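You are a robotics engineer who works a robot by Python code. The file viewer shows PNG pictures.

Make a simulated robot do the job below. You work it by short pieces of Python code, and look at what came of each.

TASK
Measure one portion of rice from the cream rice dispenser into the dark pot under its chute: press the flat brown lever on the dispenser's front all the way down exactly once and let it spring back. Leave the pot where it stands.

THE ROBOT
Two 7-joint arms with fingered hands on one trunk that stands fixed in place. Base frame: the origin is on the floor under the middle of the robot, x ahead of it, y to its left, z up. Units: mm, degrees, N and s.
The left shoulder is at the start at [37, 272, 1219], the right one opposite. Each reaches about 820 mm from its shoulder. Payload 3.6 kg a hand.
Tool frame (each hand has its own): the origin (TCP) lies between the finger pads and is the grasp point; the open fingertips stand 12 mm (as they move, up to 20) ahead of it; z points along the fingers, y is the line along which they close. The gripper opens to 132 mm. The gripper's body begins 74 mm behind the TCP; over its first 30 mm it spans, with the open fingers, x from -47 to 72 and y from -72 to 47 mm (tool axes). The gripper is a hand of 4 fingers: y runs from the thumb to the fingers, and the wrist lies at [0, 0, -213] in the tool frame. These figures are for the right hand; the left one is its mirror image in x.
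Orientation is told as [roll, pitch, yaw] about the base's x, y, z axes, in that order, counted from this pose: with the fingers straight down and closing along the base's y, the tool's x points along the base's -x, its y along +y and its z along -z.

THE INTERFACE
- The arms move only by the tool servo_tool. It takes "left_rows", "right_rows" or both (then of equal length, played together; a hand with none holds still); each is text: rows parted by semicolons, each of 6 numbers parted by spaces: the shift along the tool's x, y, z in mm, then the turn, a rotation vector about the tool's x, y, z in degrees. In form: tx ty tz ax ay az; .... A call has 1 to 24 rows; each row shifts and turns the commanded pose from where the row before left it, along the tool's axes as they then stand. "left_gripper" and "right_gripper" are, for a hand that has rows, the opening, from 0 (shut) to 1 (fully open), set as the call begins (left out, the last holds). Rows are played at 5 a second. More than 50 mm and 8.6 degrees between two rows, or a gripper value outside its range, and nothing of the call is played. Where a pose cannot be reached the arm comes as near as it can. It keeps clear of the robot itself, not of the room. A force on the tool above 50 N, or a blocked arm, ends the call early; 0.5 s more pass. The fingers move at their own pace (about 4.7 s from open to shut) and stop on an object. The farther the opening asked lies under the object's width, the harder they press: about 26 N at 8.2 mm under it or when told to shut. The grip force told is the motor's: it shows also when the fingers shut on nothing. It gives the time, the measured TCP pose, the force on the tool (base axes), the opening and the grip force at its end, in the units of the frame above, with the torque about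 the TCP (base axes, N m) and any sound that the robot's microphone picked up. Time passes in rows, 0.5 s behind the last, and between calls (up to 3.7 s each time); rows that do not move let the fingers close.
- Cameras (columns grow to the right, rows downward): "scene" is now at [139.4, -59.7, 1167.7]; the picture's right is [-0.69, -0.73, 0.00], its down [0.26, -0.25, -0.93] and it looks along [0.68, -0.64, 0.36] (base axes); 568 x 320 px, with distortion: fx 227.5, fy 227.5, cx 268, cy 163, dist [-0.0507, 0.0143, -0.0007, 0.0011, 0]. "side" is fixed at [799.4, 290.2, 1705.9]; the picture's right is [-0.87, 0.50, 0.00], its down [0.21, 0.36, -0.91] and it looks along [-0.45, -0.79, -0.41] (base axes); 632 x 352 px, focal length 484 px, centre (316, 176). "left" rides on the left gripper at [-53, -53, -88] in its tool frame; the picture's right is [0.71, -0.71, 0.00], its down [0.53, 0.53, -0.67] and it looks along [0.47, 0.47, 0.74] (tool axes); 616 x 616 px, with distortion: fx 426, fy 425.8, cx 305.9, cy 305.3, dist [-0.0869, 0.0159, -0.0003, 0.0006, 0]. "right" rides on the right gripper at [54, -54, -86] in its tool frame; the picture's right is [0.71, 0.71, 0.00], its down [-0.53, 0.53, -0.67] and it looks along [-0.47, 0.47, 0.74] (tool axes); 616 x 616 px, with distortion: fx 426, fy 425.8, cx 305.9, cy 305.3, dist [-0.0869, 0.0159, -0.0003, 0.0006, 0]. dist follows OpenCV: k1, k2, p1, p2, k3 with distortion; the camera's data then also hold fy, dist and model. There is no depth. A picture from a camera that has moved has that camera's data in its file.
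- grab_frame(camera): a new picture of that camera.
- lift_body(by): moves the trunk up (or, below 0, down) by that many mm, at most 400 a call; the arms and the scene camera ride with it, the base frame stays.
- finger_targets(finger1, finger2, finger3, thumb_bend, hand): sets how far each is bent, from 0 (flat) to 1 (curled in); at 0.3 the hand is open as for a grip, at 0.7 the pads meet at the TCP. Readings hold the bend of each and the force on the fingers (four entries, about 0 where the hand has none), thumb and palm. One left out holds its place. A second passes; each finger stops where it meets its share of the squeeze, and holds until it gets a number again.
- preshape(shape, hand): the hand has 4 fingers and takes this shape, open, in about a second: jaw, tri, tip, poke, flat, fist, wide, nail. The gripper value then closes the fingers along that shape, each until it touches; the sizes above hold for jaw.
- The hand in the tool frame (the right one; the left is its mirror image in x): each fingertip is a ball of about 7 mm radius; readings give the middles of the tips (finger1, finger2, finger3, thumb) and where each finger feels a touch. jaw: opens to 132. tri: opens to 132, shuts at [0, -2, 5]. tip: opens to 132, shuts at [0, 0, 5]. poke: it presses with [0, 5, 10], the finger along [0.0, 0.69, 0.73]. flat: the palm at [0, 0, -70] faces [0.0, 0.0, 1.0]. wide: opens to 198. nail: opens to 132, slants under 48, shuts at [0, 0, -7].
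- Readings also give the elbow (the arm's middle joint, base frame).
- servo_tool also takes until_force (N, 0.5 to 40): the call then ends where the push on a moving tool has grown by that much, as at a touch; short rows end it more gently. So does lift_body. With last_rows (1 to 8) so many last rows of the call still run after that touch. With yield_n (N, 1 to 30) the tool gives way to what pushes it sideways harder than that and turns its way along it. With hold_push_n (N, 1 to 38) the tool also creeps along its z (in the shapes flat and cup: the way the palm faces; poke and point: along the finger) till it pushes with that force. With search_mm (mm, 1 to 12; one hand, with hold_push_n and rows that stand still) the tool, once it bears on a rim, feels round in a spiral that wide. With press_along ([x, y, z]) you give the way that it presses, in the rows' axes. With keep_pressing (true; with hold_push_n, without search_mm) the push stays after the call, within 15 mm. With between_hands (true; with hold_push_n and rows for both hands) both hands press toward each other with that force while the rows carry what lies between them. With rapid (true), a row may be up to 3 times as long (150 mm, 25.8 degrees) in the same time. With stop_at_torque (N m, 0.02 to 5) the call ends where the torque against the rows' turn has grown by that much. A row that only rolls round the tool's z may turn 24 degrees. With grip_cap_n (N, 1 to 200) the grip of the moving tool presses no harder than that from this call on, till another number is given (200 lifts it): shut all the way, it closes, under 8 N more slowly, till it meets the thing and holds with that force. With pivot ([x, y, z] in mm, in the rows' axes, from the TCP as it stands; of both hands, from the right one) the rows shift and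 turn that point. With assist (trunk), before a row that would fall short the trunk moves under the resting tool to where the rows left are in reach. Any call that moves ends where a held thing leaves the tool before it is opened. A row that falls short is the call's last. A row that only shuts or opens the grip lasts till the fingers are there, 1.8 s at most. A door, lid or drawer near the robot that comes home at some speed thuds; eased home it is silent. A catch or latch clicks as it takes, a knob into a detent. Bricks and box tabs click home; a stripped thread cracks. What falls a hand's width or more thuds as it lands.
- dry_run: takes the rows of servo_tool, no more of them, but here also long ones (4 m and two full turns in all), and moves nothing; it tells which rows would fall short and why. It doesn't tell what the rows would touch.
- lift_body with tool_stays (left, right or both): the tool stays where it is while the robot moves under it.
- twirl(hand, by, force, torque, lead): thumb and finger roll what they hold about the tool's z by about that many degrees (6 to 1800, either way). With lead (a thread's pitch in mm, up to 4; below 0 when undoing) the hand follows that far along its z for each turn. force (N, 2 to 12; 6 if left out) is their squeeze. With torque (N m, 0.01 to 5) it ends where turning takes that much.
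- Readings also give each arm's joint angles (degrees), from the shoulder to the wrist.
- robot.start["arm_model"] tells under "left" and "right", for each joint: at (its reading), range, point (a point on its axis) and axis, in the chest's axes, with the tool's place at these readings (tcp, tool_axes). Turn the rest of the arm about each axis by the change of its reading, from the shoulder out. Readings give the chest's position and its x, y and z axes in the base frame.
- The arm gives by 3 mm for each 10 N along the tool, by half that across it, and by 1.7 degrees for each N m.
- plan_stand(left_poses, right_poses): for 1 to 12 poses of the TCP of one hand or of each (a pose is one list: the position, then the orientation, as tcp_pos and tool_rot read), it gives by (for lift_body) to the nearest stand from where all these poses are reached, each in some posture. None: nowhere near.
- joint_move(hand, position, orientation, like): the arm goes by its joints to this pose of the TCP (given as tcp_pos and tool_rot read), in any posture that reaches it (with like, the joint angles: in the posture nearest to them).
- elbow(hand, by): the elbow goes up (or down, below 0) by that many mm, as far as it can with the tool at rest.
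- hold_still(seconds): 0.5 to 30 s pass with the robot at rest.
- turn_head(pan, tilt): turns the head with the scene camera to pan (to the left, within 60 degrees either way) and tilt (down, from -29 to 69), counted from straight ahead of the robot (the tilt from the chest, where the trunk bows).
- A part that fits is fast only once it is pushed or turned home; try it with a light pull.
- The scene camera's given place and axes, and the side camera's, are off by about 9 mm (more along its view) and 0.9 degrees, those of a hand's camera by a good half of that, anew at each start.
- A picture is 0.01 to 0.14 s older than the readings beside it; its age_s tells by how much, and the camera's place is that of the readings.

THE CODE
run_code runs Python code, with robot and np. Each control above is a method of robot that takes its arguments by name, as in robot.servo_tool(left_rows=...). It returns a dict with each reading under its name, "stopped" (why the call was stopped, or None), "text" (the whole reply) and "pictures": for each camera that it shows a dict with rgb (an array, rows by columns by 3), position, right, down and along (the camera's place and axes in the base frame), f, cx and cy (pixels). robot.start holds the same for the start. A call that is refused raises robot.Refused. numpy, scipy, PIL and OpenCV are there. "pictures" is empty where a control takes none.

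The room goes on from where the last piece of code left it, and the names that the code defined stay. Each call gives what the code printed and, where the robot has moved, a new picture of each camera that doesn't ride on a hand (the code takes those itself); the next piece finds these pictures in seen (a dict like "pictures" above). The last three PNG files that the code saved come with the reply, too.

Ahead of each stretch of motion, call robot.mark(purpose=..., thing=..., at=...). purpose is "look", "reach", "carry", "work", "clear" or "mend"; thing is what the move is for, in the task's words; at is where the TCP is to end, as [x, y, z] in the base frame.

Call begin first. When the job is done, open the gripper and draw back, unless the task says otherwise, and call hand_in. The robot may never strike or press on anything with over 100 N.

Request:
begin()

```text
The code runs in /workdir/runs/start0.
t: 0.0
left_tcp_pos: [289.8, -6.2, 1393.0]
left_tool_rot: [-0.1, 0.0, 0.2]
left_contact_force: [0.4, -1.2, 0.3]
left_ft_torque: [0.01, 0.0, -0.01]
left_opening: 132.0
left_gripper_force: 0.1
left_shape: jaw
left_bend: [0.3, 0.3, 0.3, 0.3]
left_finger forces: [0.1, 0.0, 0.0, 0.0, 0.0, 0.1]
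left_fingertips: [[-73.8, 0.6, 4.2], [0.2, 73.0, 4.8], [73.0, -0.5, 4.8], [-0.7, -73.0, 5.1]]
left_joint angles: [143.0, 30.6, -73.5, 64.3, -40.7, 113.5, -11.2]
left_elbow: [221.4, 241.7, 1469.0]
right_tcp_pos: [339.5, -486.3, 1429.2]
right_tool_rot: [-0.2, -0.1, 0.0]
right_contact_force: [0.3, 0.2, -0.7]
right_ft_torque: [0.02, -0.01, 0.02]
right_opening: 132.0
right_gripper_force: 0.1
right_shape: jaw
right_bend: [0.3, 0.3, 0.3, 0.3]
right_finger forces: [0.0, 0.1, 0.0, 0.0, 0.0, 0.0]
right_fingertips: [[72.4, 0.1, 5.0], [-0.4, 72.1, 5.3], [-72.4, -0.4, 5.0], [-0.2, -73.2, 4.6]]
right_joint angles: [153.9, 31.3, 118.2, 53.1, 27.9, 115.3, 35.7]
right_elbow: [179.6, -291.3, 1496.6]
trunk travel left (down, up): [-461.0, 215.0]
chest position: [4.8, 0.3, 1184.4]
chest axes: [[0.9998, 0.0, -0.0188], [0.0, 1.0, 0.0], [0.0188, 0.0, 0.9998]]
head pan, tilt: [-43.4, -21.3]
at 0 s; pictures: scene, side
```

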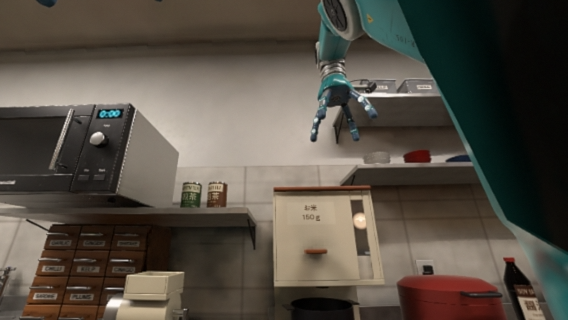

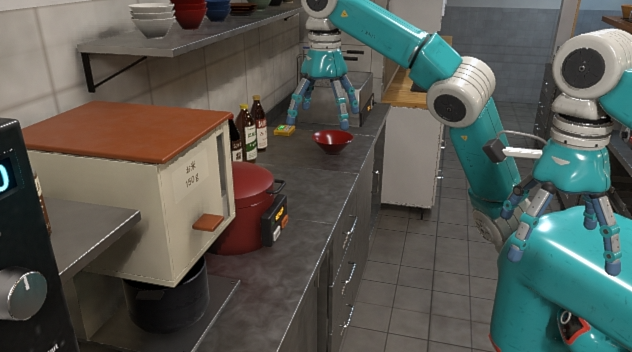

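```python
from PIL import Image
import cv2
print(robot.start.keys())
P=robot.start['pictures']
for k,v in P.items():
    print(k,{a:b for a,b in v.items() if a!='rgb'})
def sv(p,name,box=None,s=3):
    im=Image.fromarray(p['rgb'])
    if box: im=im.crop(box)
    im=im.resize((int(im.width*s),int(im.height*s)),Image.BICUBIC); im.save(name)
sv(P['scene'],'a.png',(240,170,420,320),6)
sv(P['side'],'b.png',(100,120,300,352),5)
print(robot.start['arm_model'])
r=robot.grab_frame(camera='right'); print(r.keys()); print(r['text'])
sv(r['pictures']['right'],'c.png',None,1.5)
```

```text
dict_keys(['stopped', 'text', 't', 'left_tcp_pos', 'left_tool_rot', 'left_contact_force', 'left_ft_torque', 'left_opening', 'left_gripper_force', 'left_shape', 'left_bend', 'left_finger forces', 'left_fingertips', 'left_joint angles', 'left_elbow', 'right_tcp_pos', 'right_tool_rot', 'right_contact_force', 'right_ft_torque', 'right_opening', 'right_gripper_force', 'right_shape', 'right_bend', 'right_finger forces', 'right_fingertips', 'right_joint angles', 'right_elbow', 'trunk travel left (down, up)', 'chest position', 'chest axes', 'head pan, tilt', 'pictures', 'arm_model'])
scene {'position': array([ 139.4,  -59.7, 1167.7]), 'right': array([-6.870e-01, -7.266e-01,  4.000e-04]), 'down': array([ 0.2631, -0.2493, -0.932 ]), 'along': array([ 0.6773, -0.6402,  0.3625]), 'f': 227.5, 'cx': 268.0, 'cy': 163.0, 'fy': 227.5, 'dist': array([-0.0507,  0.0143, -0.0007,  0.0011,  0.    ]), 'model': 'radial', 'age_s': 0.126}
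right {'position': array([ 285.3, -540.4, 1515.3]), 'right': array([-0.7073,  0.7069, -0.0019]), 'down': array([0.5251, 0.5271, 0.6682]), 'along': array([ 0.4733,  0.4716, -0.744 ]), 'f': 426.0, 'cx': 305.9, 'cy': 305.3, 'fy': 425.8, 'dist': array([-0.0869,  0.0159, -0.0003,  0.0006,  0.    ]), 'model': 'radial', 'age_s': 0.12}
left {'position': array([ 344.4,  -58.5, 1478.6]), 'right': array([-0.7052, -0.709 ,  0.0022]), 'down': array([-0.5267,  0.5261,  0.6678]), 'along': array([-0.4746,  0.4697, -0.7443]), 'f': 426.0, 'cx': 305.9, 'cy': 305.3, 'fy': 425.8, 'dist': array([-0.0869,  0.0159, -0.0003,  0.0006,  0.    ]), 'model': 'radial', 'age_s': 0.098}
side {'position': array([ 799.4,  290.2, 1705.9]), 'right': array([-0.8671,  0.4981,  0.    ]), 'down': array([ 0.2062,  0.359 , -0.9103]), 'along': array([-0.4534, -0.7893, -0.414 ]), 'f': 483.6, 'cx': 316.0, 'cy': 176.0, 'age_s': 0.093}
{'left': {'at': [142.96, 30.63, -73.48, 64.27, -40.74, 113.55, -11.17], 'range': [[-66.0, 170.0], [-23.0, 147.0], [-147.0, 147.0], [2.0, 144.0], [-164.0, 164.0], [-115.0, 115.0], [-172.0, 172.0]], 'point': [[19.2, 214.6, 1.5], [31.2, 272.0, 36.0], [86.0, 271.3, 111.9], [211.2, 240.7, 290.7], [243.4, 170.3, 348.5], [276.9, -5.7, 427.7], [277.9, -5.8, 372.7]], 'axis': [[0.0002, -0.9554, -0.2955], [-0.7986, -0.178, 0.575], [-0.5853, 0.0072, -0.8108], [0.8055, -0.1091, -0.5825], [-0.1706, 0.8986, -0.4043], [0.9807, 0.1947, 0.0189], [-0.0196, 0.0015, 0.9998]], 'slides': [False, False, False, False, False, False, False], 'tcp': [281.0, -6.0, 214.8], 'tool_axes': [[-0.9998, -0.001, -0.0196], [-0.0009, 1.0, -0.0015], [0.0196, -0.0015, -0.9998]]}, 'right': {'at': [153.87, 31.3, 118.16, 53.11, 27.91, 115.26, 35.73], 'range': [[-66.0, 170.0], [-23.0, 147.0], [-147.0, 147.0], [2.0, 144.0], [-164.0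, 164.0], [-115.0, 115.0], [-172.0, 172.0]], 'point': [[19.2, -214.5, 1.5], [28.0, -271.3, 38.0], [67.9, -269.0, 122.6], [170.7, -290.9, 316.3], [222.7, -341.6, 380.1], [324.4, -485.2, 466.0], [325.5, -485.3, 411.0]], 'axis': [[-0.0002, -0.9553, 0.2956], [0.8981, -0.1302, -0.4202], [0.4265, 0.0244, 0.9041], [0.8425, 0.353, -0.407], [0.5192, -0.7334, 0.4388], [0.8117, 0.5839, 0.0154], [0.0203, -0.0019, -0.9998]], 'slides': [False, False, False, False, False, False, False], 'tcp': [328.7, -485.6, 253.1], 'tool_axes': [[-0.9998, 0.0, -0.0203], [0.0001, 1.0, -0.0019], [0.0203, -0.0019, -0.9998]]}}
dict_keys(['stopped', 'text', 'taken', 'pictures'])
taken
at 0 s; pictures: a.png, b.png, c.png
```

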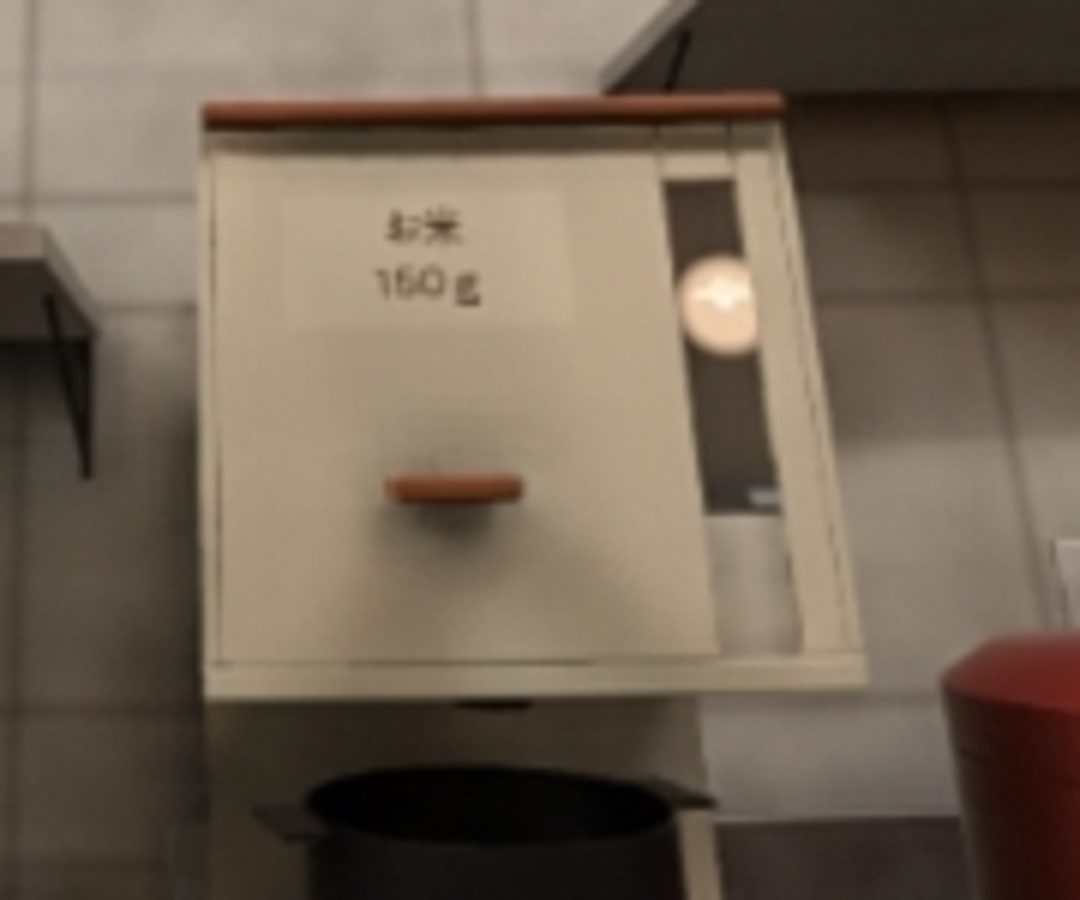

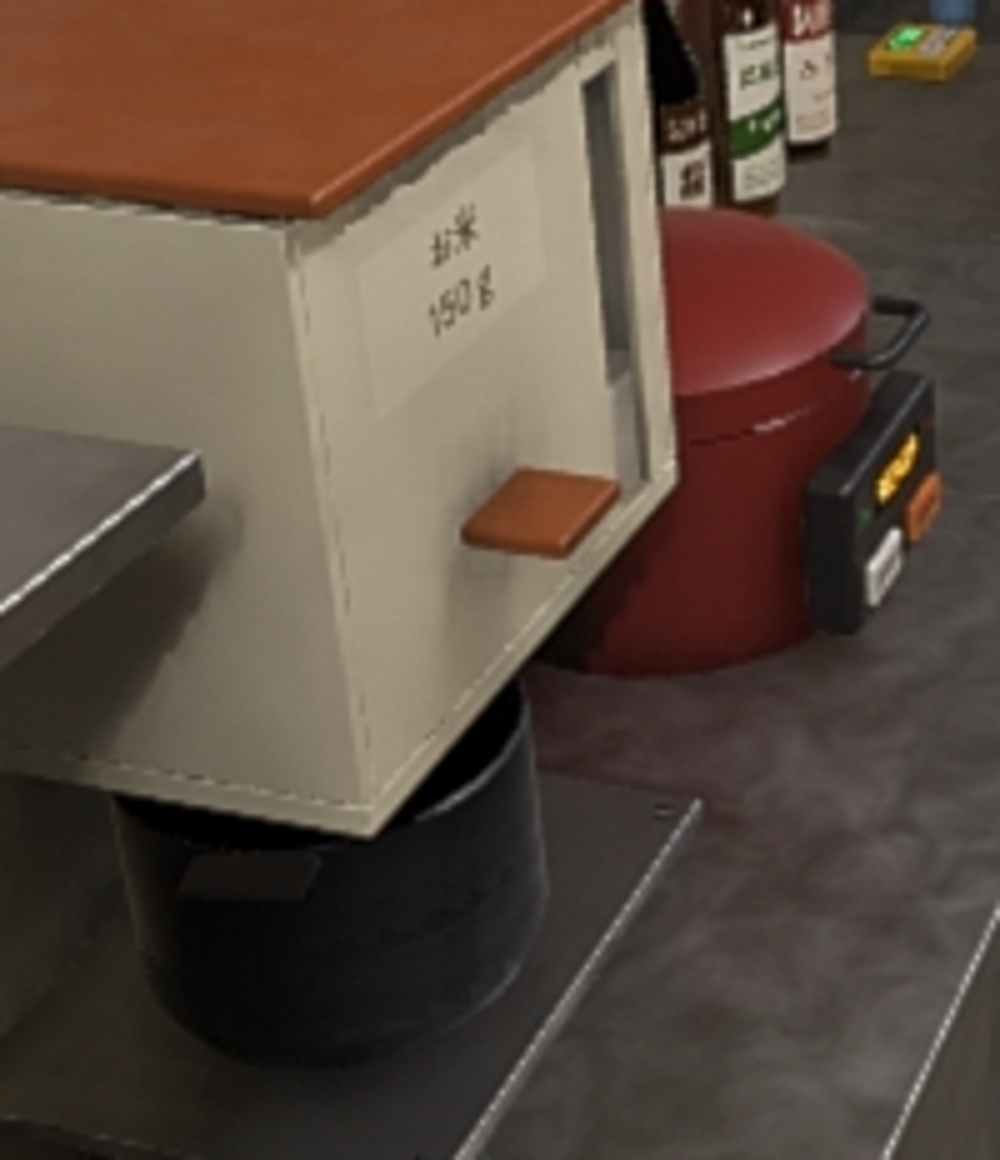

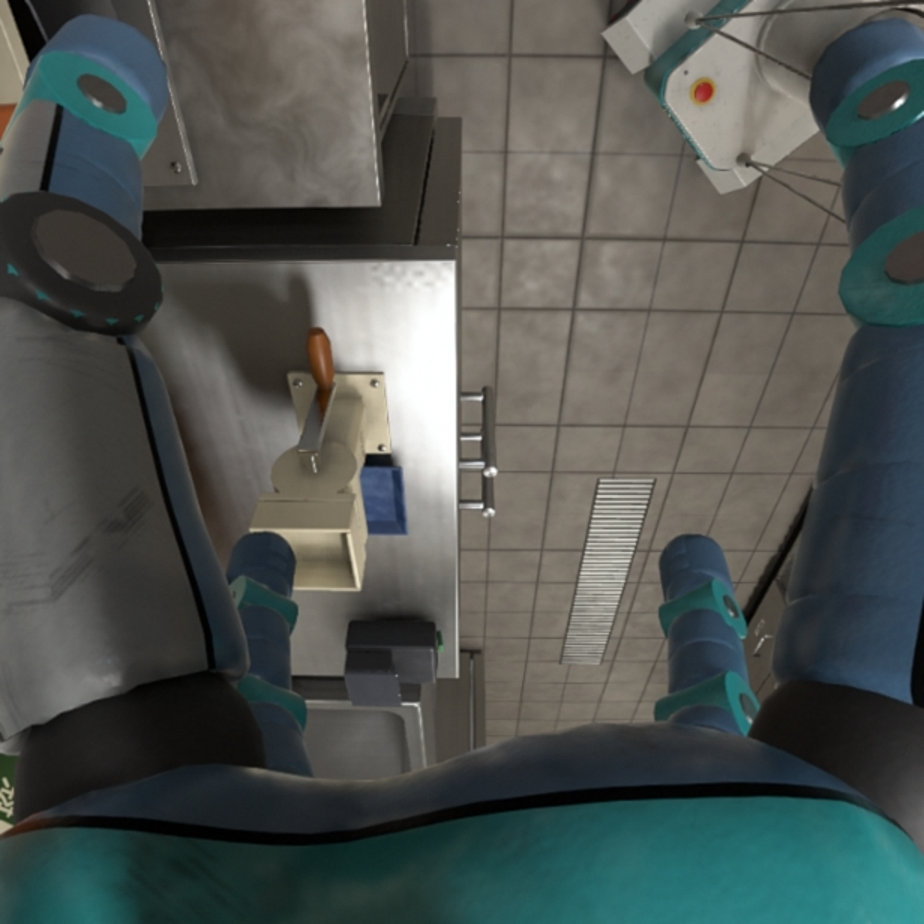

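```python
from scipy.spatial.transform import Rotation as Rot
def ray(p,u,v):
    K=np.array([[p['f'],0,p['cx']],[0,p.get('fy',p['f']),p['cy']],[0,0,1.]])
    d=np.array(p.get('dist',np.zeros(5)),float)
    xy=cv2.undistortPoints(np.array([[[u,v]]],float),K,d)[0,0]
    w=xy[0]*np.array(p['right'])+xy[1]*np.array(p['down'])+np.array(p['along'])
    return np.array(p['position'],float),w/np.linalg.norm(w)
def proj(p,X):
    X=np.atleast_2d(X)-np.array(p['position'])
    c=np.stack([X@np.array(p[k]) for k in('right','down','along')],1)
    K=np.array([[p['f'],0,p['cx']],[0,p.get('fy',p['f']),p['cy']],[0,0,1.]])
    d=np.array(p.get('dist',np.zeros(5)),float)
    return cv2.projectPoints(c.astype(float),np.zeros(3),np.zeros(3),K,d)[0][:,0]
def tri(*rs):
    A=np.zeros((3,3));b=np.zeros(3)
    for o,d in rs:
        M=np.eye(3)-np.outer(d,d);A+=M;b+=M@o
    X=np.linalg.solve(A,b)
    return X,[round(float(np.linalg.norm(np.cross(X-o,d))),1) for o,d in rs]
sc=lambda u,v:ray(P['scene'],240+u/6-.5,170+v/6-.5)
sd=lambda u,v:ray(P['side'],100+u/5-.5,120+v/5-.5)
pts={'levFL':((388,480),(567,545)),'levFR':((522,478),(618,485)),'lidFL':((204,103),(318,198)),'lidFR':((785,92),(665,-38)),'botFL':((208,700),(372,836)),'botFR':((868,685),(678,482)),'winTL':((664,182),(583,82)),'winTR':((735,180),(615,62)),'text':((428,285),(462,305))}
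W={}
for k,(a,b) in pts.items():
    X,e=tri(sc(*a),sd(*b));W[k]=X;print(k,X.round(1),e)
R0=np.diag([-1.,1,-1])
def Rof(rpy): return Rot.from_euler('xyz',rpy,degrees=True).as_matrix()@R0
s=robot.start
for h in('right','left'):
    T=np.array(s[h+'_tcp_pos'])+np.array(s[h+'_fingertips'])@Rof(s[h+'_tool_rot']).T
    print(h,T.round(0)); print(proj(P['scene'],T).round(1),proj(P['side'],T).round(1))
sv(P['scene'],'a.png',(290,60,400,160),9)
sv(P['side'],'b.png',(270,40,380,150),9)
sv(P['left'],'c.png',None,1.5)
```

```text
levFL [ 549.1 -587.2 1175.1] [5.3, 5.3]
levFR [ 509.4 -633.  1173.7] [2.9, 2.9]
lidFL [ 636.9 -557.4 1364.2] [4.5, 4.5]
lidFR [ 419.  -774.6 1365.4] [2.5, 2.5]
botFL [ 648.2 -567.9 1075.6] [3.9, 3.9]
botFR [ 428.2 -786.4 1079. ] [2.3, 2.3]
winTL [ 475.9 -741.5 1323.2] [4.6, 4.6]
winTR [ 450.  -767.9 1322.3] [2.7, 2.7]
text [ 565.9 -648.  1269. ] [3.4, 3.4]
right [[ 267. -486. 1424.]
 [ 340. -414. 1424.]
 [ 412. -487. 1424.]
 [ 340. -560. 1425.]]
[[378.5 113.8]
 [327.6 114.6]
 [318.7 137.9]
 [360.9 137.3]] [[353.3 110.3]
 [342.1 126.2]
 [288.8 121.3]
 [304.  106. ]]
left [[ 364.   -5. 1389.]
 [ 289.   67. 1388.]
 [ 217.   -7. 1388.]
 [ 291.  -79. 1388.]]
[[  55.4  -14.1]
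 [-366.8 -483.6]
 [  38.1 -339.3]
 [ 167.   -18.4]] [[514.4 255.7]
 [612.9 269.2]
 [590.1 223.9]
 [506.1 214.4]]
at 0 s; pictures: a.png, b.png, c.png
```

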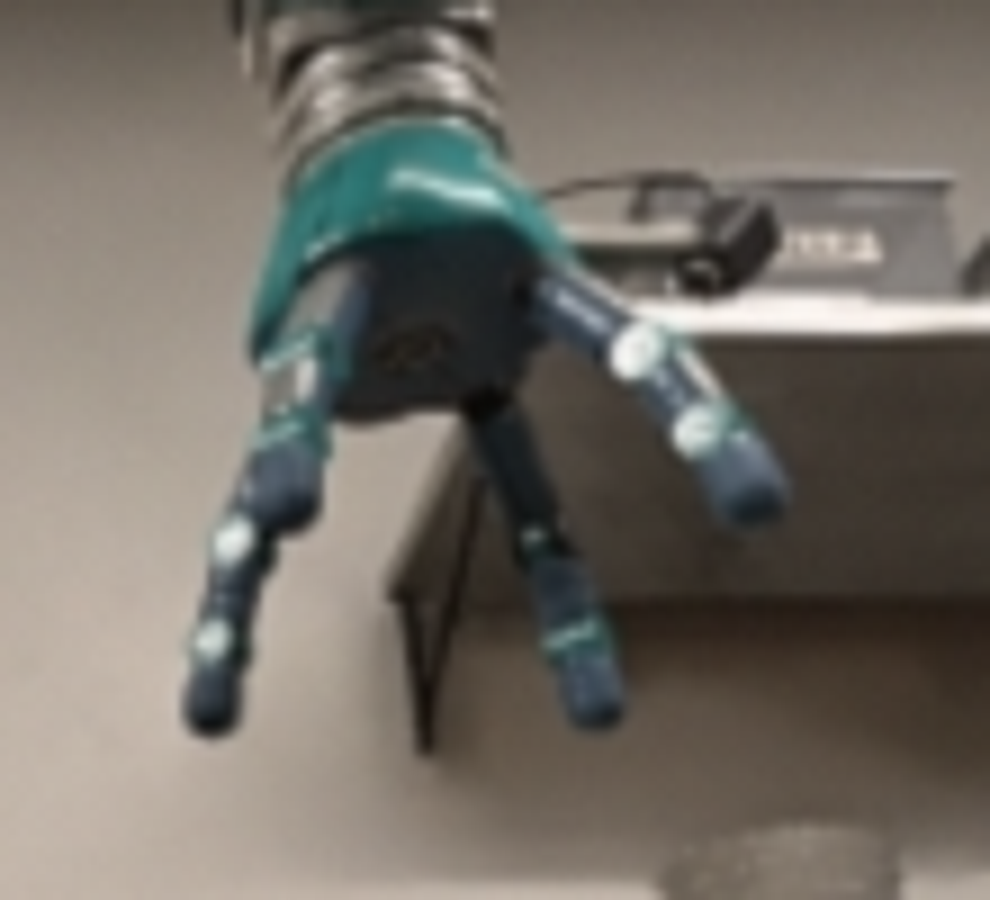

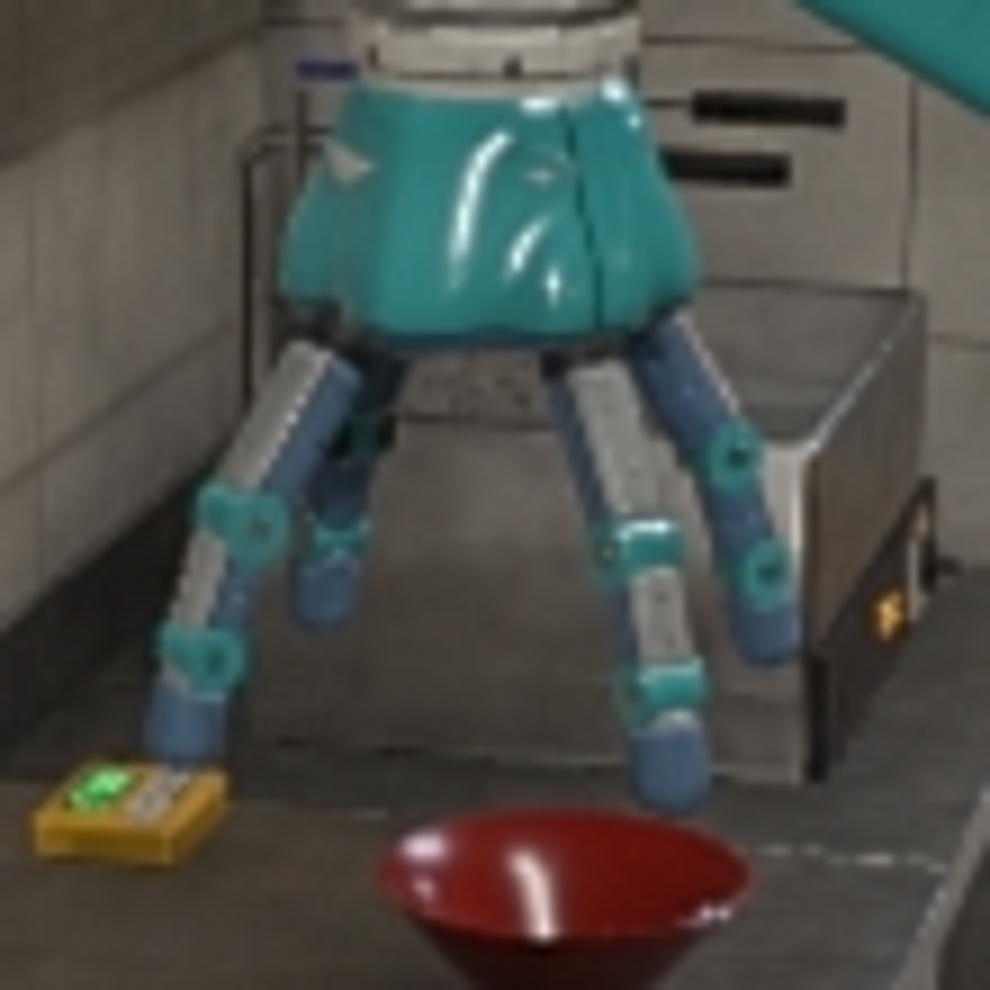

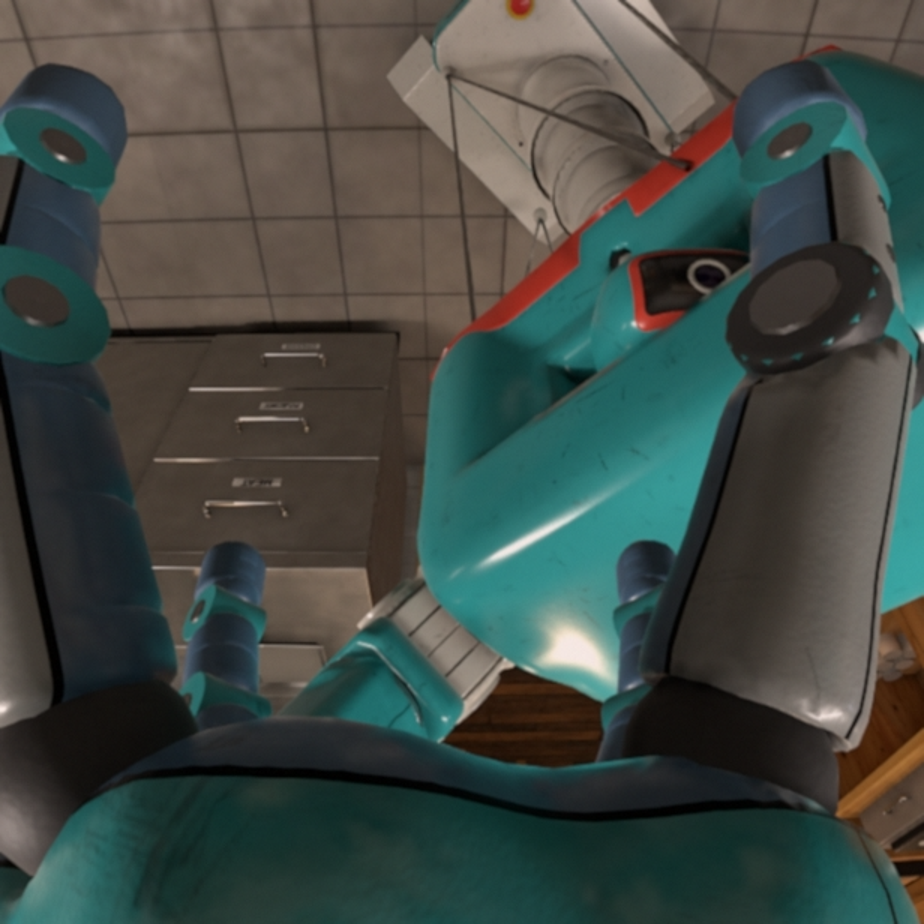

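```python
from scipy.optimize import least_squares
TR=np.array(s['right_tcp_pos'])+np.array(s['right_fingertips'])@Rof(s['right_tool_rot']).T
o_sc=np.array([(752,497),(287,500),(212,708),(596,700)])/9+(290,60)-.5
o_sd=np.array([(768,632),(672,775),(183,730),(324,600)])/9+(270,40)-.5
def adj(p,x):
    q=dict(p);R=Rot.from_rotvec(np.radians(x[3:])).as_matrix()
    q['position']=np.array(p['position'])+x[:3]
    for k in('right','down','along'):q[k]=R@np.array(p[k])
    return q
names=list(pts)
u_sc=np.array([pts[k][0] for k in names])/6+(240,170)-.5
u_sd=np.array([pts[k][1] for k in names])/5+(100,120)-.5
def res(x):
    a=adj(P['scene'],x[:6]);b=adj(P['side'],x[6:12]);X=x[12:].reshape(-1,3)
    pr=np.array([6,6,6,.6,.6,.6])
    i=names.index
    return np.concatenate([x[:6]/pr,x[6:12]/pr,((proj(a,TR)-o_sc)/.5).ravel(),((proj(b,TR)-o_sd)/.5).ravel(),((proj(a,X)-u_sc)/.8).ravel(),((proj(b,X)-u_sd)/.8).ravel(),
      [(X[i('lidFL'),2]-X[i('lidFR'),2])/1.5,(X[i('botFL'),2]-X[i('botFR'),2])/1.5]])
x0=np.concatenate([np.zeros(12),np.array([W[k] for k in names]).ravel()])
sol=least_squares(res,x0);xc=sol.x;print(xc[:12].round(2),sol.cost)
W2=dict(zip(names,xc[12:].reshape(-1,3)))
for k in names:print(k,W2[k].round(1))
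t=W2['botFR']-W2['botFL']+W2['lidFR']-W2['lidFL'];t[2]=0;t/=np.linalg.norm(t)
f=np.cross([0,0,1],t);print(t,f)
L=(W2['levFL']+W2['levFR'])/2
for k in names:print(k,np.round([(W2[k]-L)@t,(W2[k]-L)@f,(W2[k]-L)[2]],1))
SD=adj(P['side'],xc[6:12])
for uv in[(463,528),(522,468),(567,545),(618,485)]:
    o,d=ray(SD,100+uv[0]/5-.5,120+uv[1]/5-.5);X=o+d*(L[2]-o[2])/d[2];print(np.round([(X-L)@t,(X-L)@f],1))
up=np.array([0,0,1.])
def Rtilt(a):
    a=np.radians(a);z=-up*np.cos(a)+f*np.sin(a);y=-up*np.sin(a)-f*np.cos(a)
    return np.stack([np.cross(y,z),y,z],1)
def rpy(R):return Rot.from_matrix(R@R0.T).as_euler('xyz',degrees=True)
def rows_from(p,R,poses):
    out=[]
    for q,Q in poses:
        out.append(' '.join('%.3f'%v for v in np.r_[R.T@(q-p),Rot.from_matrix(R.T@Q).as_rotvec(degrees=True)]));p,R=q,Q
    return '; '.join(out)
def line(p,R,q,Q,n):
    rv=Rot.from_matrix(R.T@Q).as_rotvec()
    ss=[(1-np.cos(np.pi*(i+1)/n))/2 for i in range(n)]
    return [(p+(q-p)*a,R@Rot.from_rotvec(rv*a).as_matrix()) for a in ss]
Q=Rtilt(48);print(rpy(Q))
p=np.array(s['right_tcp_pos']);R=Rof(s['right_tool_rot'])
pre=L+f*0+up*55
rows=rows_from(p,R,line(p,R,pre,Q,14)+[(L+f*15+up*10,Q),(L+f*15-up*50,Q)])
print(pre);print(robot.dry_run(right_rows=rows)['text'])
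```

```text
[-4.21 -6.11  5.23  0.53 -0.11 -0.46  0.79 -2.15 -4.27 -0.26 -0.1   0.01] 6.383309689126638
levFL [ 546.7 -601.2 1173.2]
levFR [ 506.7 -647.5 1171. ]
lidFL [ 634.1 -571.7 1363.4]
lidFR [ 413.6 -792.1 1363.5]
botFL [ 647.6 -581.4 1073.4]
botFR [ 424.5 -805.4 1073.7]
winTL [ 471.2 -758.5 1321.6]
winTR [ 445.3 -785.4 1320.1]
text [ 563.  -663.2 1267. ]
[-0.70636559 -0.7078472   0.        ] [ 0.7078472  -0.70636559  0.        ]
levFL [-30.5  -2.2   1.1]
levFR [30.5  2.2 -1.1]
lidFL [-113.1   38.8  191.3]
lidFR [198.6  38.5 191.3]
botFL [-115.8   55.2  -98.7]
botFR [200.3  55.5 -98.5]
winTL [134.2  55.4 149.5]
winTR [171.5  56.1 148. ]
text [ 1.9 53.2 94.9]
[-25.2  49.8]
[30.9 50.1]
[-27.   -0.6]
[27.3  0.9]
[-4.80000000e+01  1.27222187e-14  4.50600265e+01]
[ 526.70204941 -624.33772471 1227.13022186]
every row is in reach
right fingertips at the last pose, as now bent (base frame): [[487.0, -687.0, 1119.0], [504.0, -602.0, 1066.0], [589.0, -586.0, 1119.0], [573.0, -671.0, 1174.0]]
at 0 s; pictures: scene, side
```

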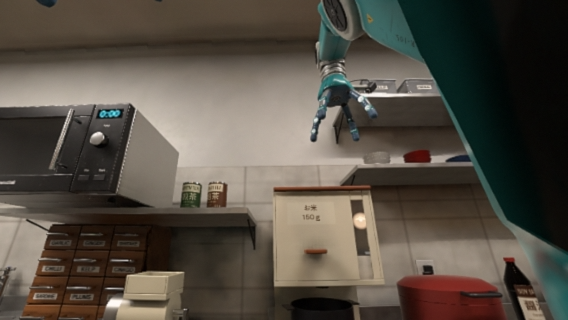

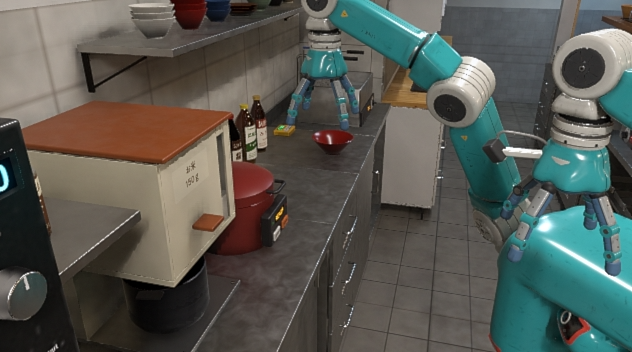

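```python
pre=L+f*2+up*50
robot.mark(purpose='reach',thing='flat brown lever',at=pre.round(1).tolist())
r=robot.preshape(shape='poke',hand='right')
def show(r):
    print('stopped',r['stopped'])
    print('\n'.join(l for l in r['text'].split('\n') if not l.startswith('left_') and not l.startswith('chest axes') and not l.startswith('head')))
show(r)
cur=lambda r:(np.array(r['right_tcp_pos']),Rof(r['right_tool_rot']))
p,R=cur(r)
r=robot.servo_tool(right_rows=rows_from(p,R,line(p,R,pre,Q,15)))
show(r);print(r['pictures'].keys())
H1=robot.grab_frame(camera='right')['pictures']['right'];sv(H1,'c.png',None,1.5)
S1=robot.grab_frame(camera='scene')['pictures']['scene'];sv(S1,'a.png',(240,170,420,320),6)
D1=robot.grab_frame(camera='side')['pictures']['side'];sv(D1,'b.png',(150,100,350,280),5)
```

```text
stopped None
t: 1.6
right_tcp_pos: [339.0, -486.4, 1429.0]
right_tool_rot: [-0.2, -0.1, 0.0]
right_contact_force: [-0.4, 0.4, -0.6]
right_ft_torque: [0.0, -0.01, 0.0]
right_opening: 0.1
right_gripper_force: 0.1
right_shape: poke
right_bend: [0.77, 0.76, 0.77, 0.92]
right_finger forces: [0.0, 0.0, 0.0, 0.0, 0.1, 0.1]
right_fingertips: [[17.7, 0.0, -23.6], [-0.2, 17.6, -23.4], [-16.3, -0.5, -24.6], [0.0, 1.0, 5.1]]
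right_joint angles: [153.9, 31.2, 118.1, 53.3, 27.9, 115.2, 35.6]
right_elbow: [179.6, -291.3, 1496.6]
trunk travel left (down, up): [-461.0, 215.0]
chest position: [4.8, 0.3, 1184.4]
stopped None
t: 5.6
right_tcp_pos: [526.7, -623.7, 1224.1]
right_tool_rot: [-47.8, 0.1, 44.9]
right_contact_force: [-0.1, 0.1, 0.8]
right_ft_torque: [0.0, 0.0, 0.02]
right_opening: 0.1
right_gripper_force: 0.0
right_shape: poke
right_bend: [0.77, 0.76, 0.77, 0.88]
right_finger forces: [0.1, 0.1, 0.0, 0.0, 0.0, 0.1]
right_fingertips: [[19.2, 0.3, -27.9], [-0.2, 20.3, -26.9], [-18.9, 0.3, -26.8], [-0.2, -0.5, 4.9]]
right_joint angles: [142.7, 32.0, 142.7, 87.9, 45.3, 20.6, -21.7]
right_elbow: [236.5, -300.7, 1456.9]
right joints allow a turn about the tool's z of: [210.0, -160.0]
trunk travel left (down, up): [-461.0, 215.0]
chest position: [4.9, 0.3, 1183.9]
dict_keys([])
at 6 s; pictures: scene, side, c.png, a.png, b.png
```

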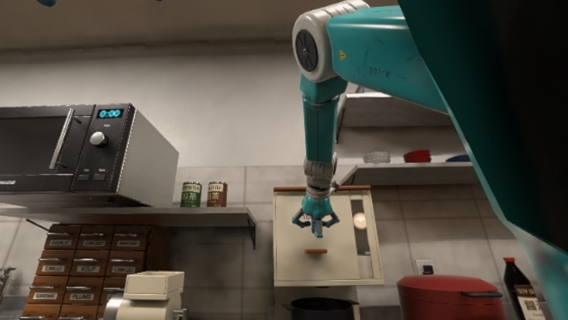

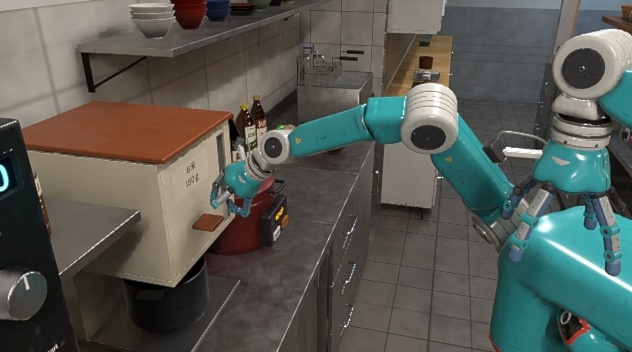

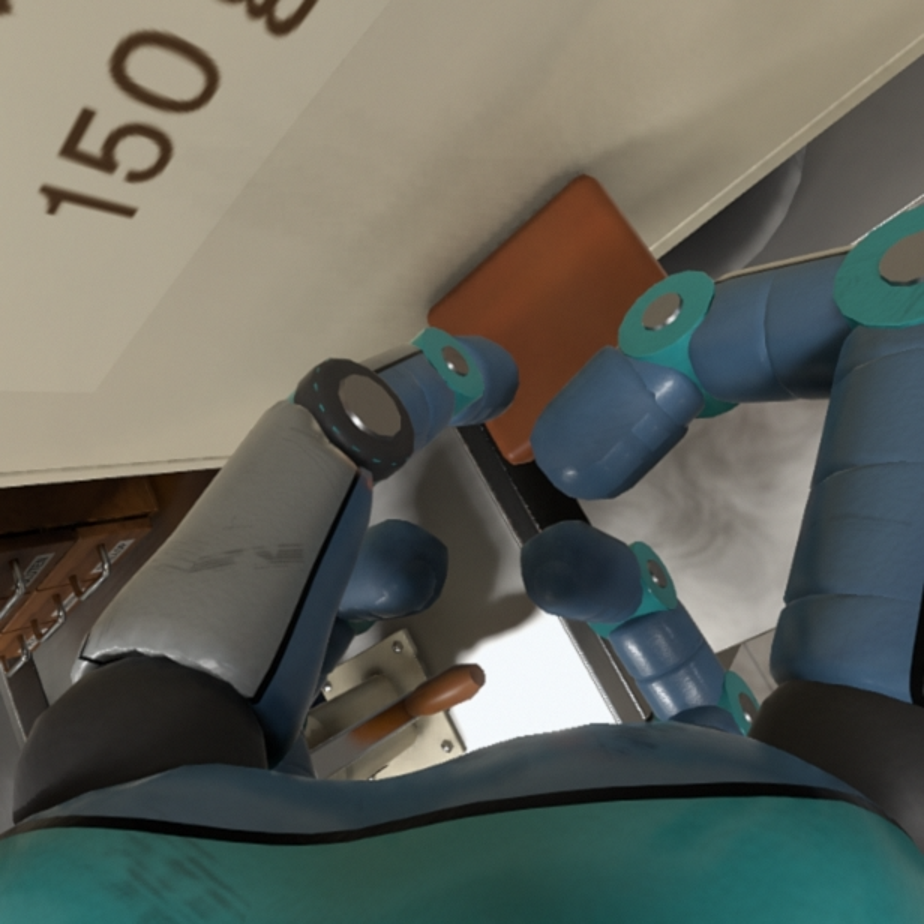

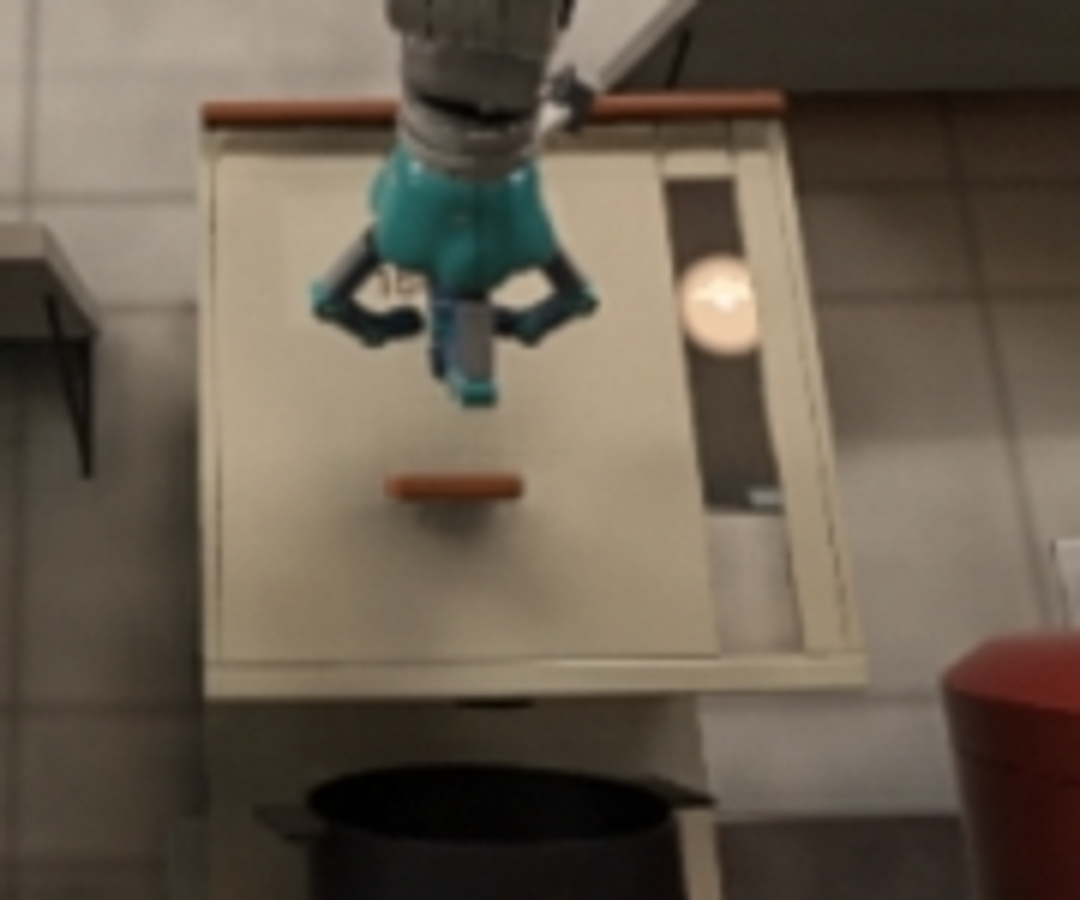

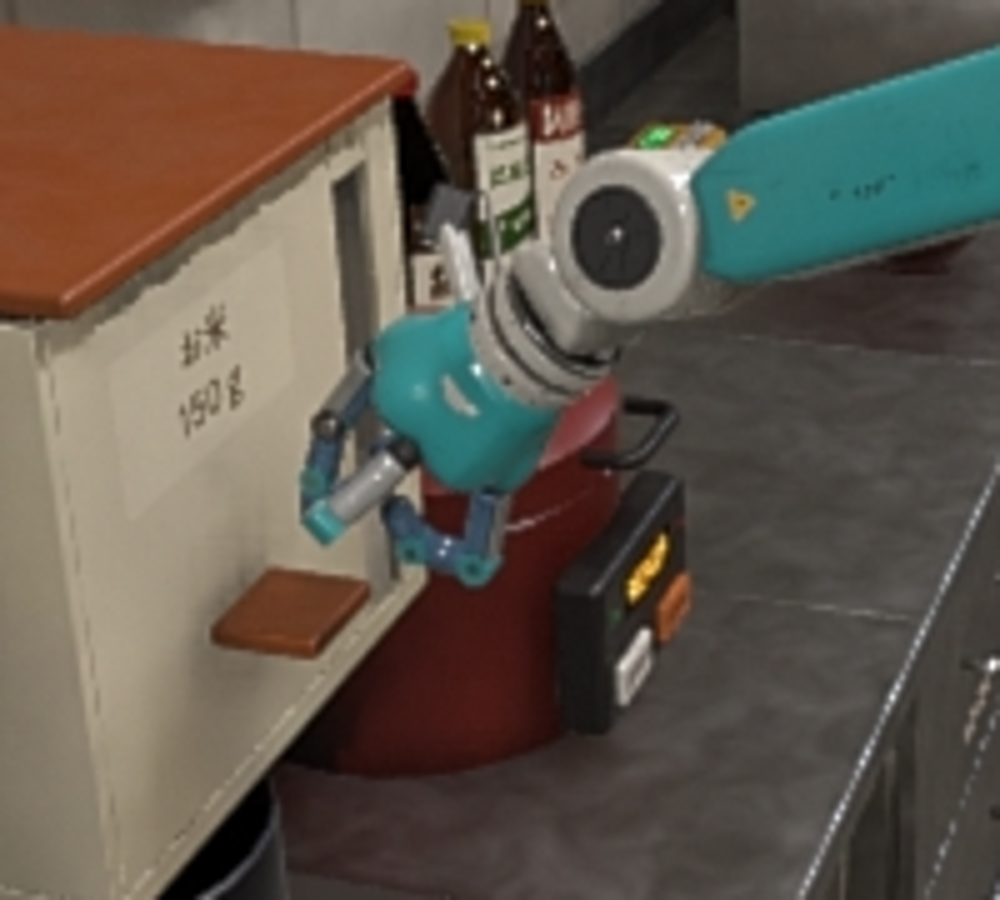

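```python
loc=lambda X:np.round([(X-L)@t,(X-L)@f,(X-L)[2]],1)
hc=lambda H,u,v:ray(H,u/1.5-.5,v/1.5-.5)
for nm,a,b in[('BL',(427,317),(463,528)),('BR',(588,172),(522,468)),('FL',(510,464),(567,545))]:
    X,e=tri(hc(H1,*a),ray(SD,100+b[0]/5-.5,120+b[1]/5-.5));print(nm,loc(X),e)
    o,d=hc(H1,*a);print('  on plane',loc(o+d*(L[2]-o[2])/d[2]))
p,R=cur(r);T=p+np.array(r['right_fingertips'])@R.T
print([loc(x) for x in T]);print(proj(H1,T)*1.5)
for a in[(0,487),(220,468),(660,258),(924,52)]:
    o,d=hc(H1,*a);print('bottom edge',loc(o+d*(1073.5-o[2])/d[2]))
```

```text
BL [-18.5  54.8  -4. ] [1.0, 1.0]
  on plane [-17.   53.9   0. ]
BR [39.3 55.5 -4.9] [0.6, 0.6]
  on plane [39.6 53.5  0. ]
FL [-19.4   5.3  -4.7] [1.6, 1.6]
  on plane [-17.8   5.8   0. ]
[array([ 18.7, -21.4,  70.5]), array([ -0.7, -34. ,  55. ]), array([-19.4, -20.5,  69.7]), array([-0.6,  3.5, 49. ])]
[[573.06487593 527.93444825]
 [553.92363595 637.78052664]
 [385.26868275 634.16783172]
 [463.04655748 442.02764556]]
bottom edge [-510.   278.   -98.6]
bottom edge [-232.1  127.9  -98.6]
bottom edge [ 33.9  58.6 -98.6]
bottom edge [137.3  58.4 -98.6]
at 6 s; pictures: none, as the robot has not moved
```

```python
print(proj(P['right'],TR)*1.5)
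print({a:b for a,b in H1.items() if a!='rgb'})
print(R.T@(H1['position']-p),R.T@H1['right'],R.T@H1['down'],R.T@H1['along'])
SC=adj(S1,xc[:6])
print((proj(SC,T)+.5-(240,170))*6,(proj(SD,T)+.5-(150,100))*5)
H2=robot.grab_frame(camera='right')['pictures']['right']
def ov(H,X,name,s=1.5,box=None):
    im=Image.fromarray(H['rgb']);off=np.zeros(2)
    if box: im=im.crop(box);off=np.array(box[:2])
    im=np.array(im.resize((int(im.width*s),int(im.height*s)),Image.BICUBIC))
    for u in (proj(H,X)+.5-off)*s: cv2.circle(im,(int(u[0]),int(u[1])),4,(255,0,255),-1)
    Image.fromarray(im).save(name)
ov(H2,T,'a.png');ov(P['right'],TR,'b.png')
ov(adj(D1,xc[6:12]),T,'c.png',10,(180,150,280,250))
```

```text
[[828.04500977 156.50371315]
 [667.34000982 597.27416958]
 [247.07262104 597.86229876]
 [ 84.23766618 154.59956238]]
{'position': array([ 471.2, -642.9, 1321.1]), 'right': array([-0.8362, -0.1631, -0.5237]), 'down': array([-0.2259,  0.9724,  0.0579]), 'along': array([ 0.4998,  0.1667, -0.85  ]), 'f': 426.0, 'cx': 305.9, 'cy': 305.3, 'fy': 425.8, 'dist': array([-0.0869,  0.0159, -0.0003,  0.0006,  0.    ]), 'model': 'radial', 'age_s': 0.127}
[ 53.03481148 -54.60982793 -84.04145087] [0.70652632 0.70775238 0.00093448] [-0.52627369  0.52621124 -0.66789424] [-0.47317985  0.4714106   0.7442861 ]
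[[492.4063974  316.4046535 ]
 [458.09938475 348.89596287]
 [410.23907707 319.60925026]
 [445.23985899 368.85807664]] [[393.17704303 457.83556799]
 [404.24677622 513.15205823]
 [353.10843383 498.00523357]
 [325.11938941 515.16232018]]
at 6 s; pictures: a.png, b.png, c.png
```

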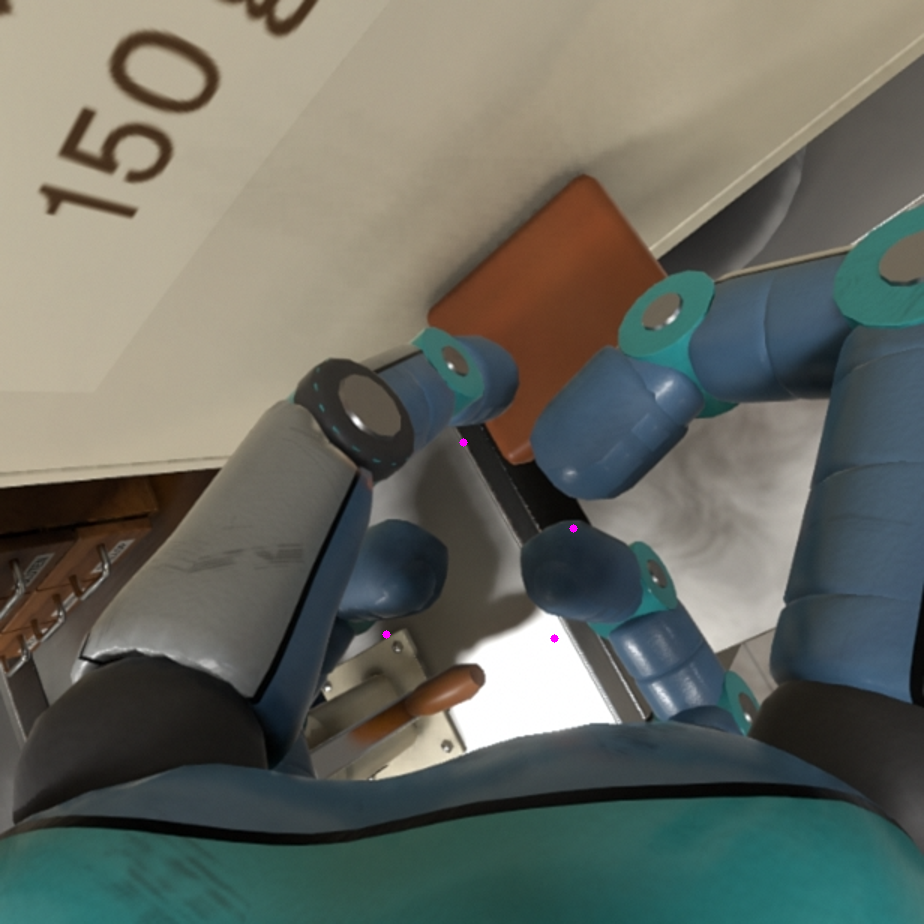

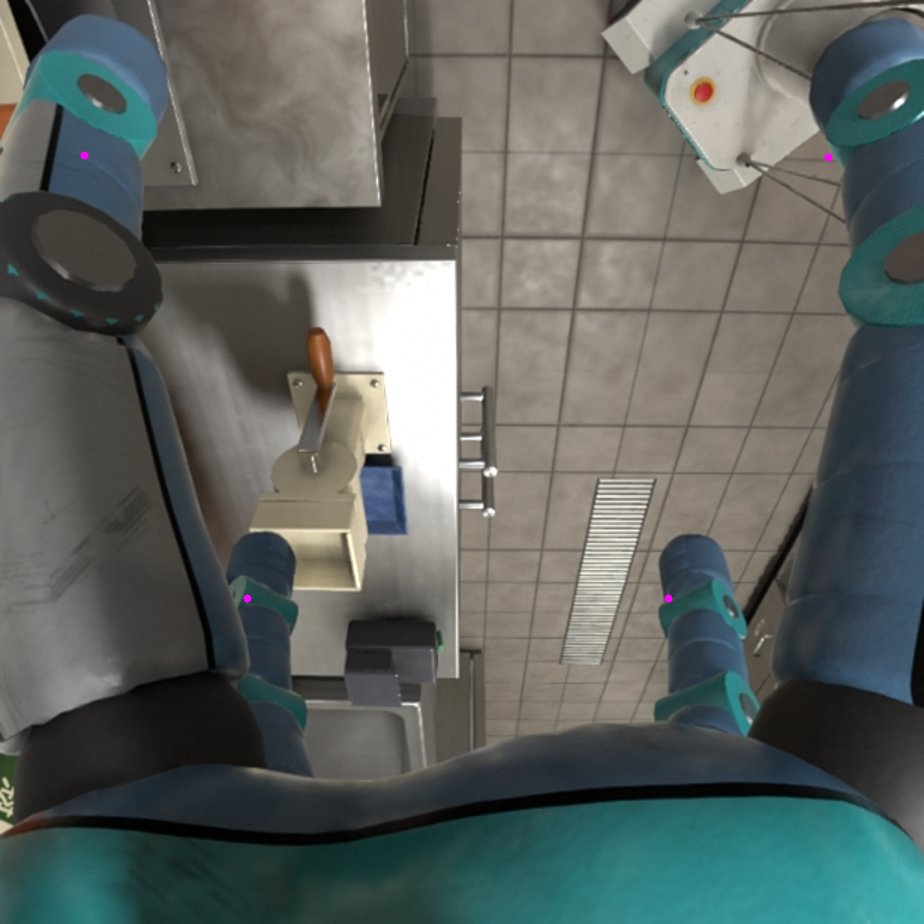

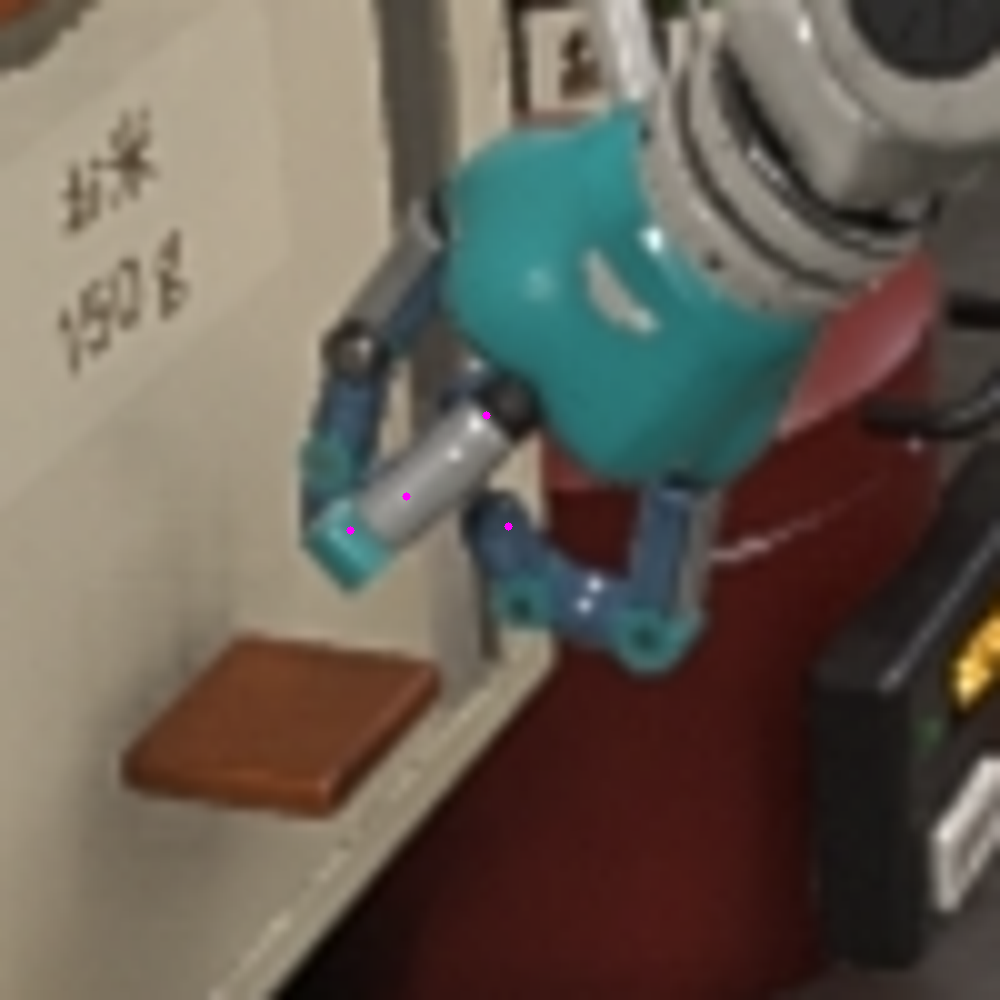

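```python
tipsT=np.array([[72.5,0,5],[0,72.5,5],[-72.5,0,5],[0,-73,5]]+r['right_fingertips'])
obs=np.array([(872,75),(692,565),(263,563),(108,72),(585,445),(568,568),(400,568),(485,375)])/1.5-.5
Hc=dict(H1);Hc['position']=R.T@(H1['position']-p)
for k in('right','down','along'):Hc[k]=R.T@H1[k]
so=least_squares(lambda x:np.r_[x/np.array([5,5,5,.5,.5,.5]),((proj(adj(Hc,x),tipsT)-obs)/3).ravel()],np.zeros(6));print(so.x.round(2),so.fun[6:].round(1))
xh=so.x
def fixH(H,R):return adj(H,np.r_[R@xh[:3],R@xh[3:]])
Hf=fixH(H1,R)
for nm,a,b in[('BL',(427,317),(463,528)),('BR',(588,172),(522,468)),('FL',(510,464),(567,545))]:
    X,e=tri(hc(Hf,*a),ray(SD,100+b[0]/5-.5,120+b[1]/5-.5));print(nm,loc(X),e)
    o,d=hc(Hf,*a);print('  on plane',loc(o+d*(L[2]-o[2])/d[2]))
for a in[(660,258),(924,52)]:
    o,d=hc(Hf,*a);print('bottom edge',loc(o+d*(1073.5-o[2])/d[2]))
```

```text
[-7.37  5.29 -6.36  0.34 -0.54  0.11] [-1.   0.1  0.2 -0.8 -0.3 -1.  -0.2 -0.3  1.8 -0.1  0.6  1.  -0.1 -0.2
 -1.5  1.3]
BL [-26.9  47.7   0.6] [1.1, 1.1]
  on plane [-26.7  46.8   0. ]
BR [30.1 48.3 -0.1] [1.5, 1.5]
  on plane [30.5 46.6  0. ]
FL [-27.3  -1.3   0.1] [0.5, 0.5]
  on plane [-27.1  -1.7   0. ]
bottom edge [ 24.   52.1 -98.6]
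bottom edge [127.6  52.2 -98.6]
at 6 s; pictures: none, as the robot has not moved
```

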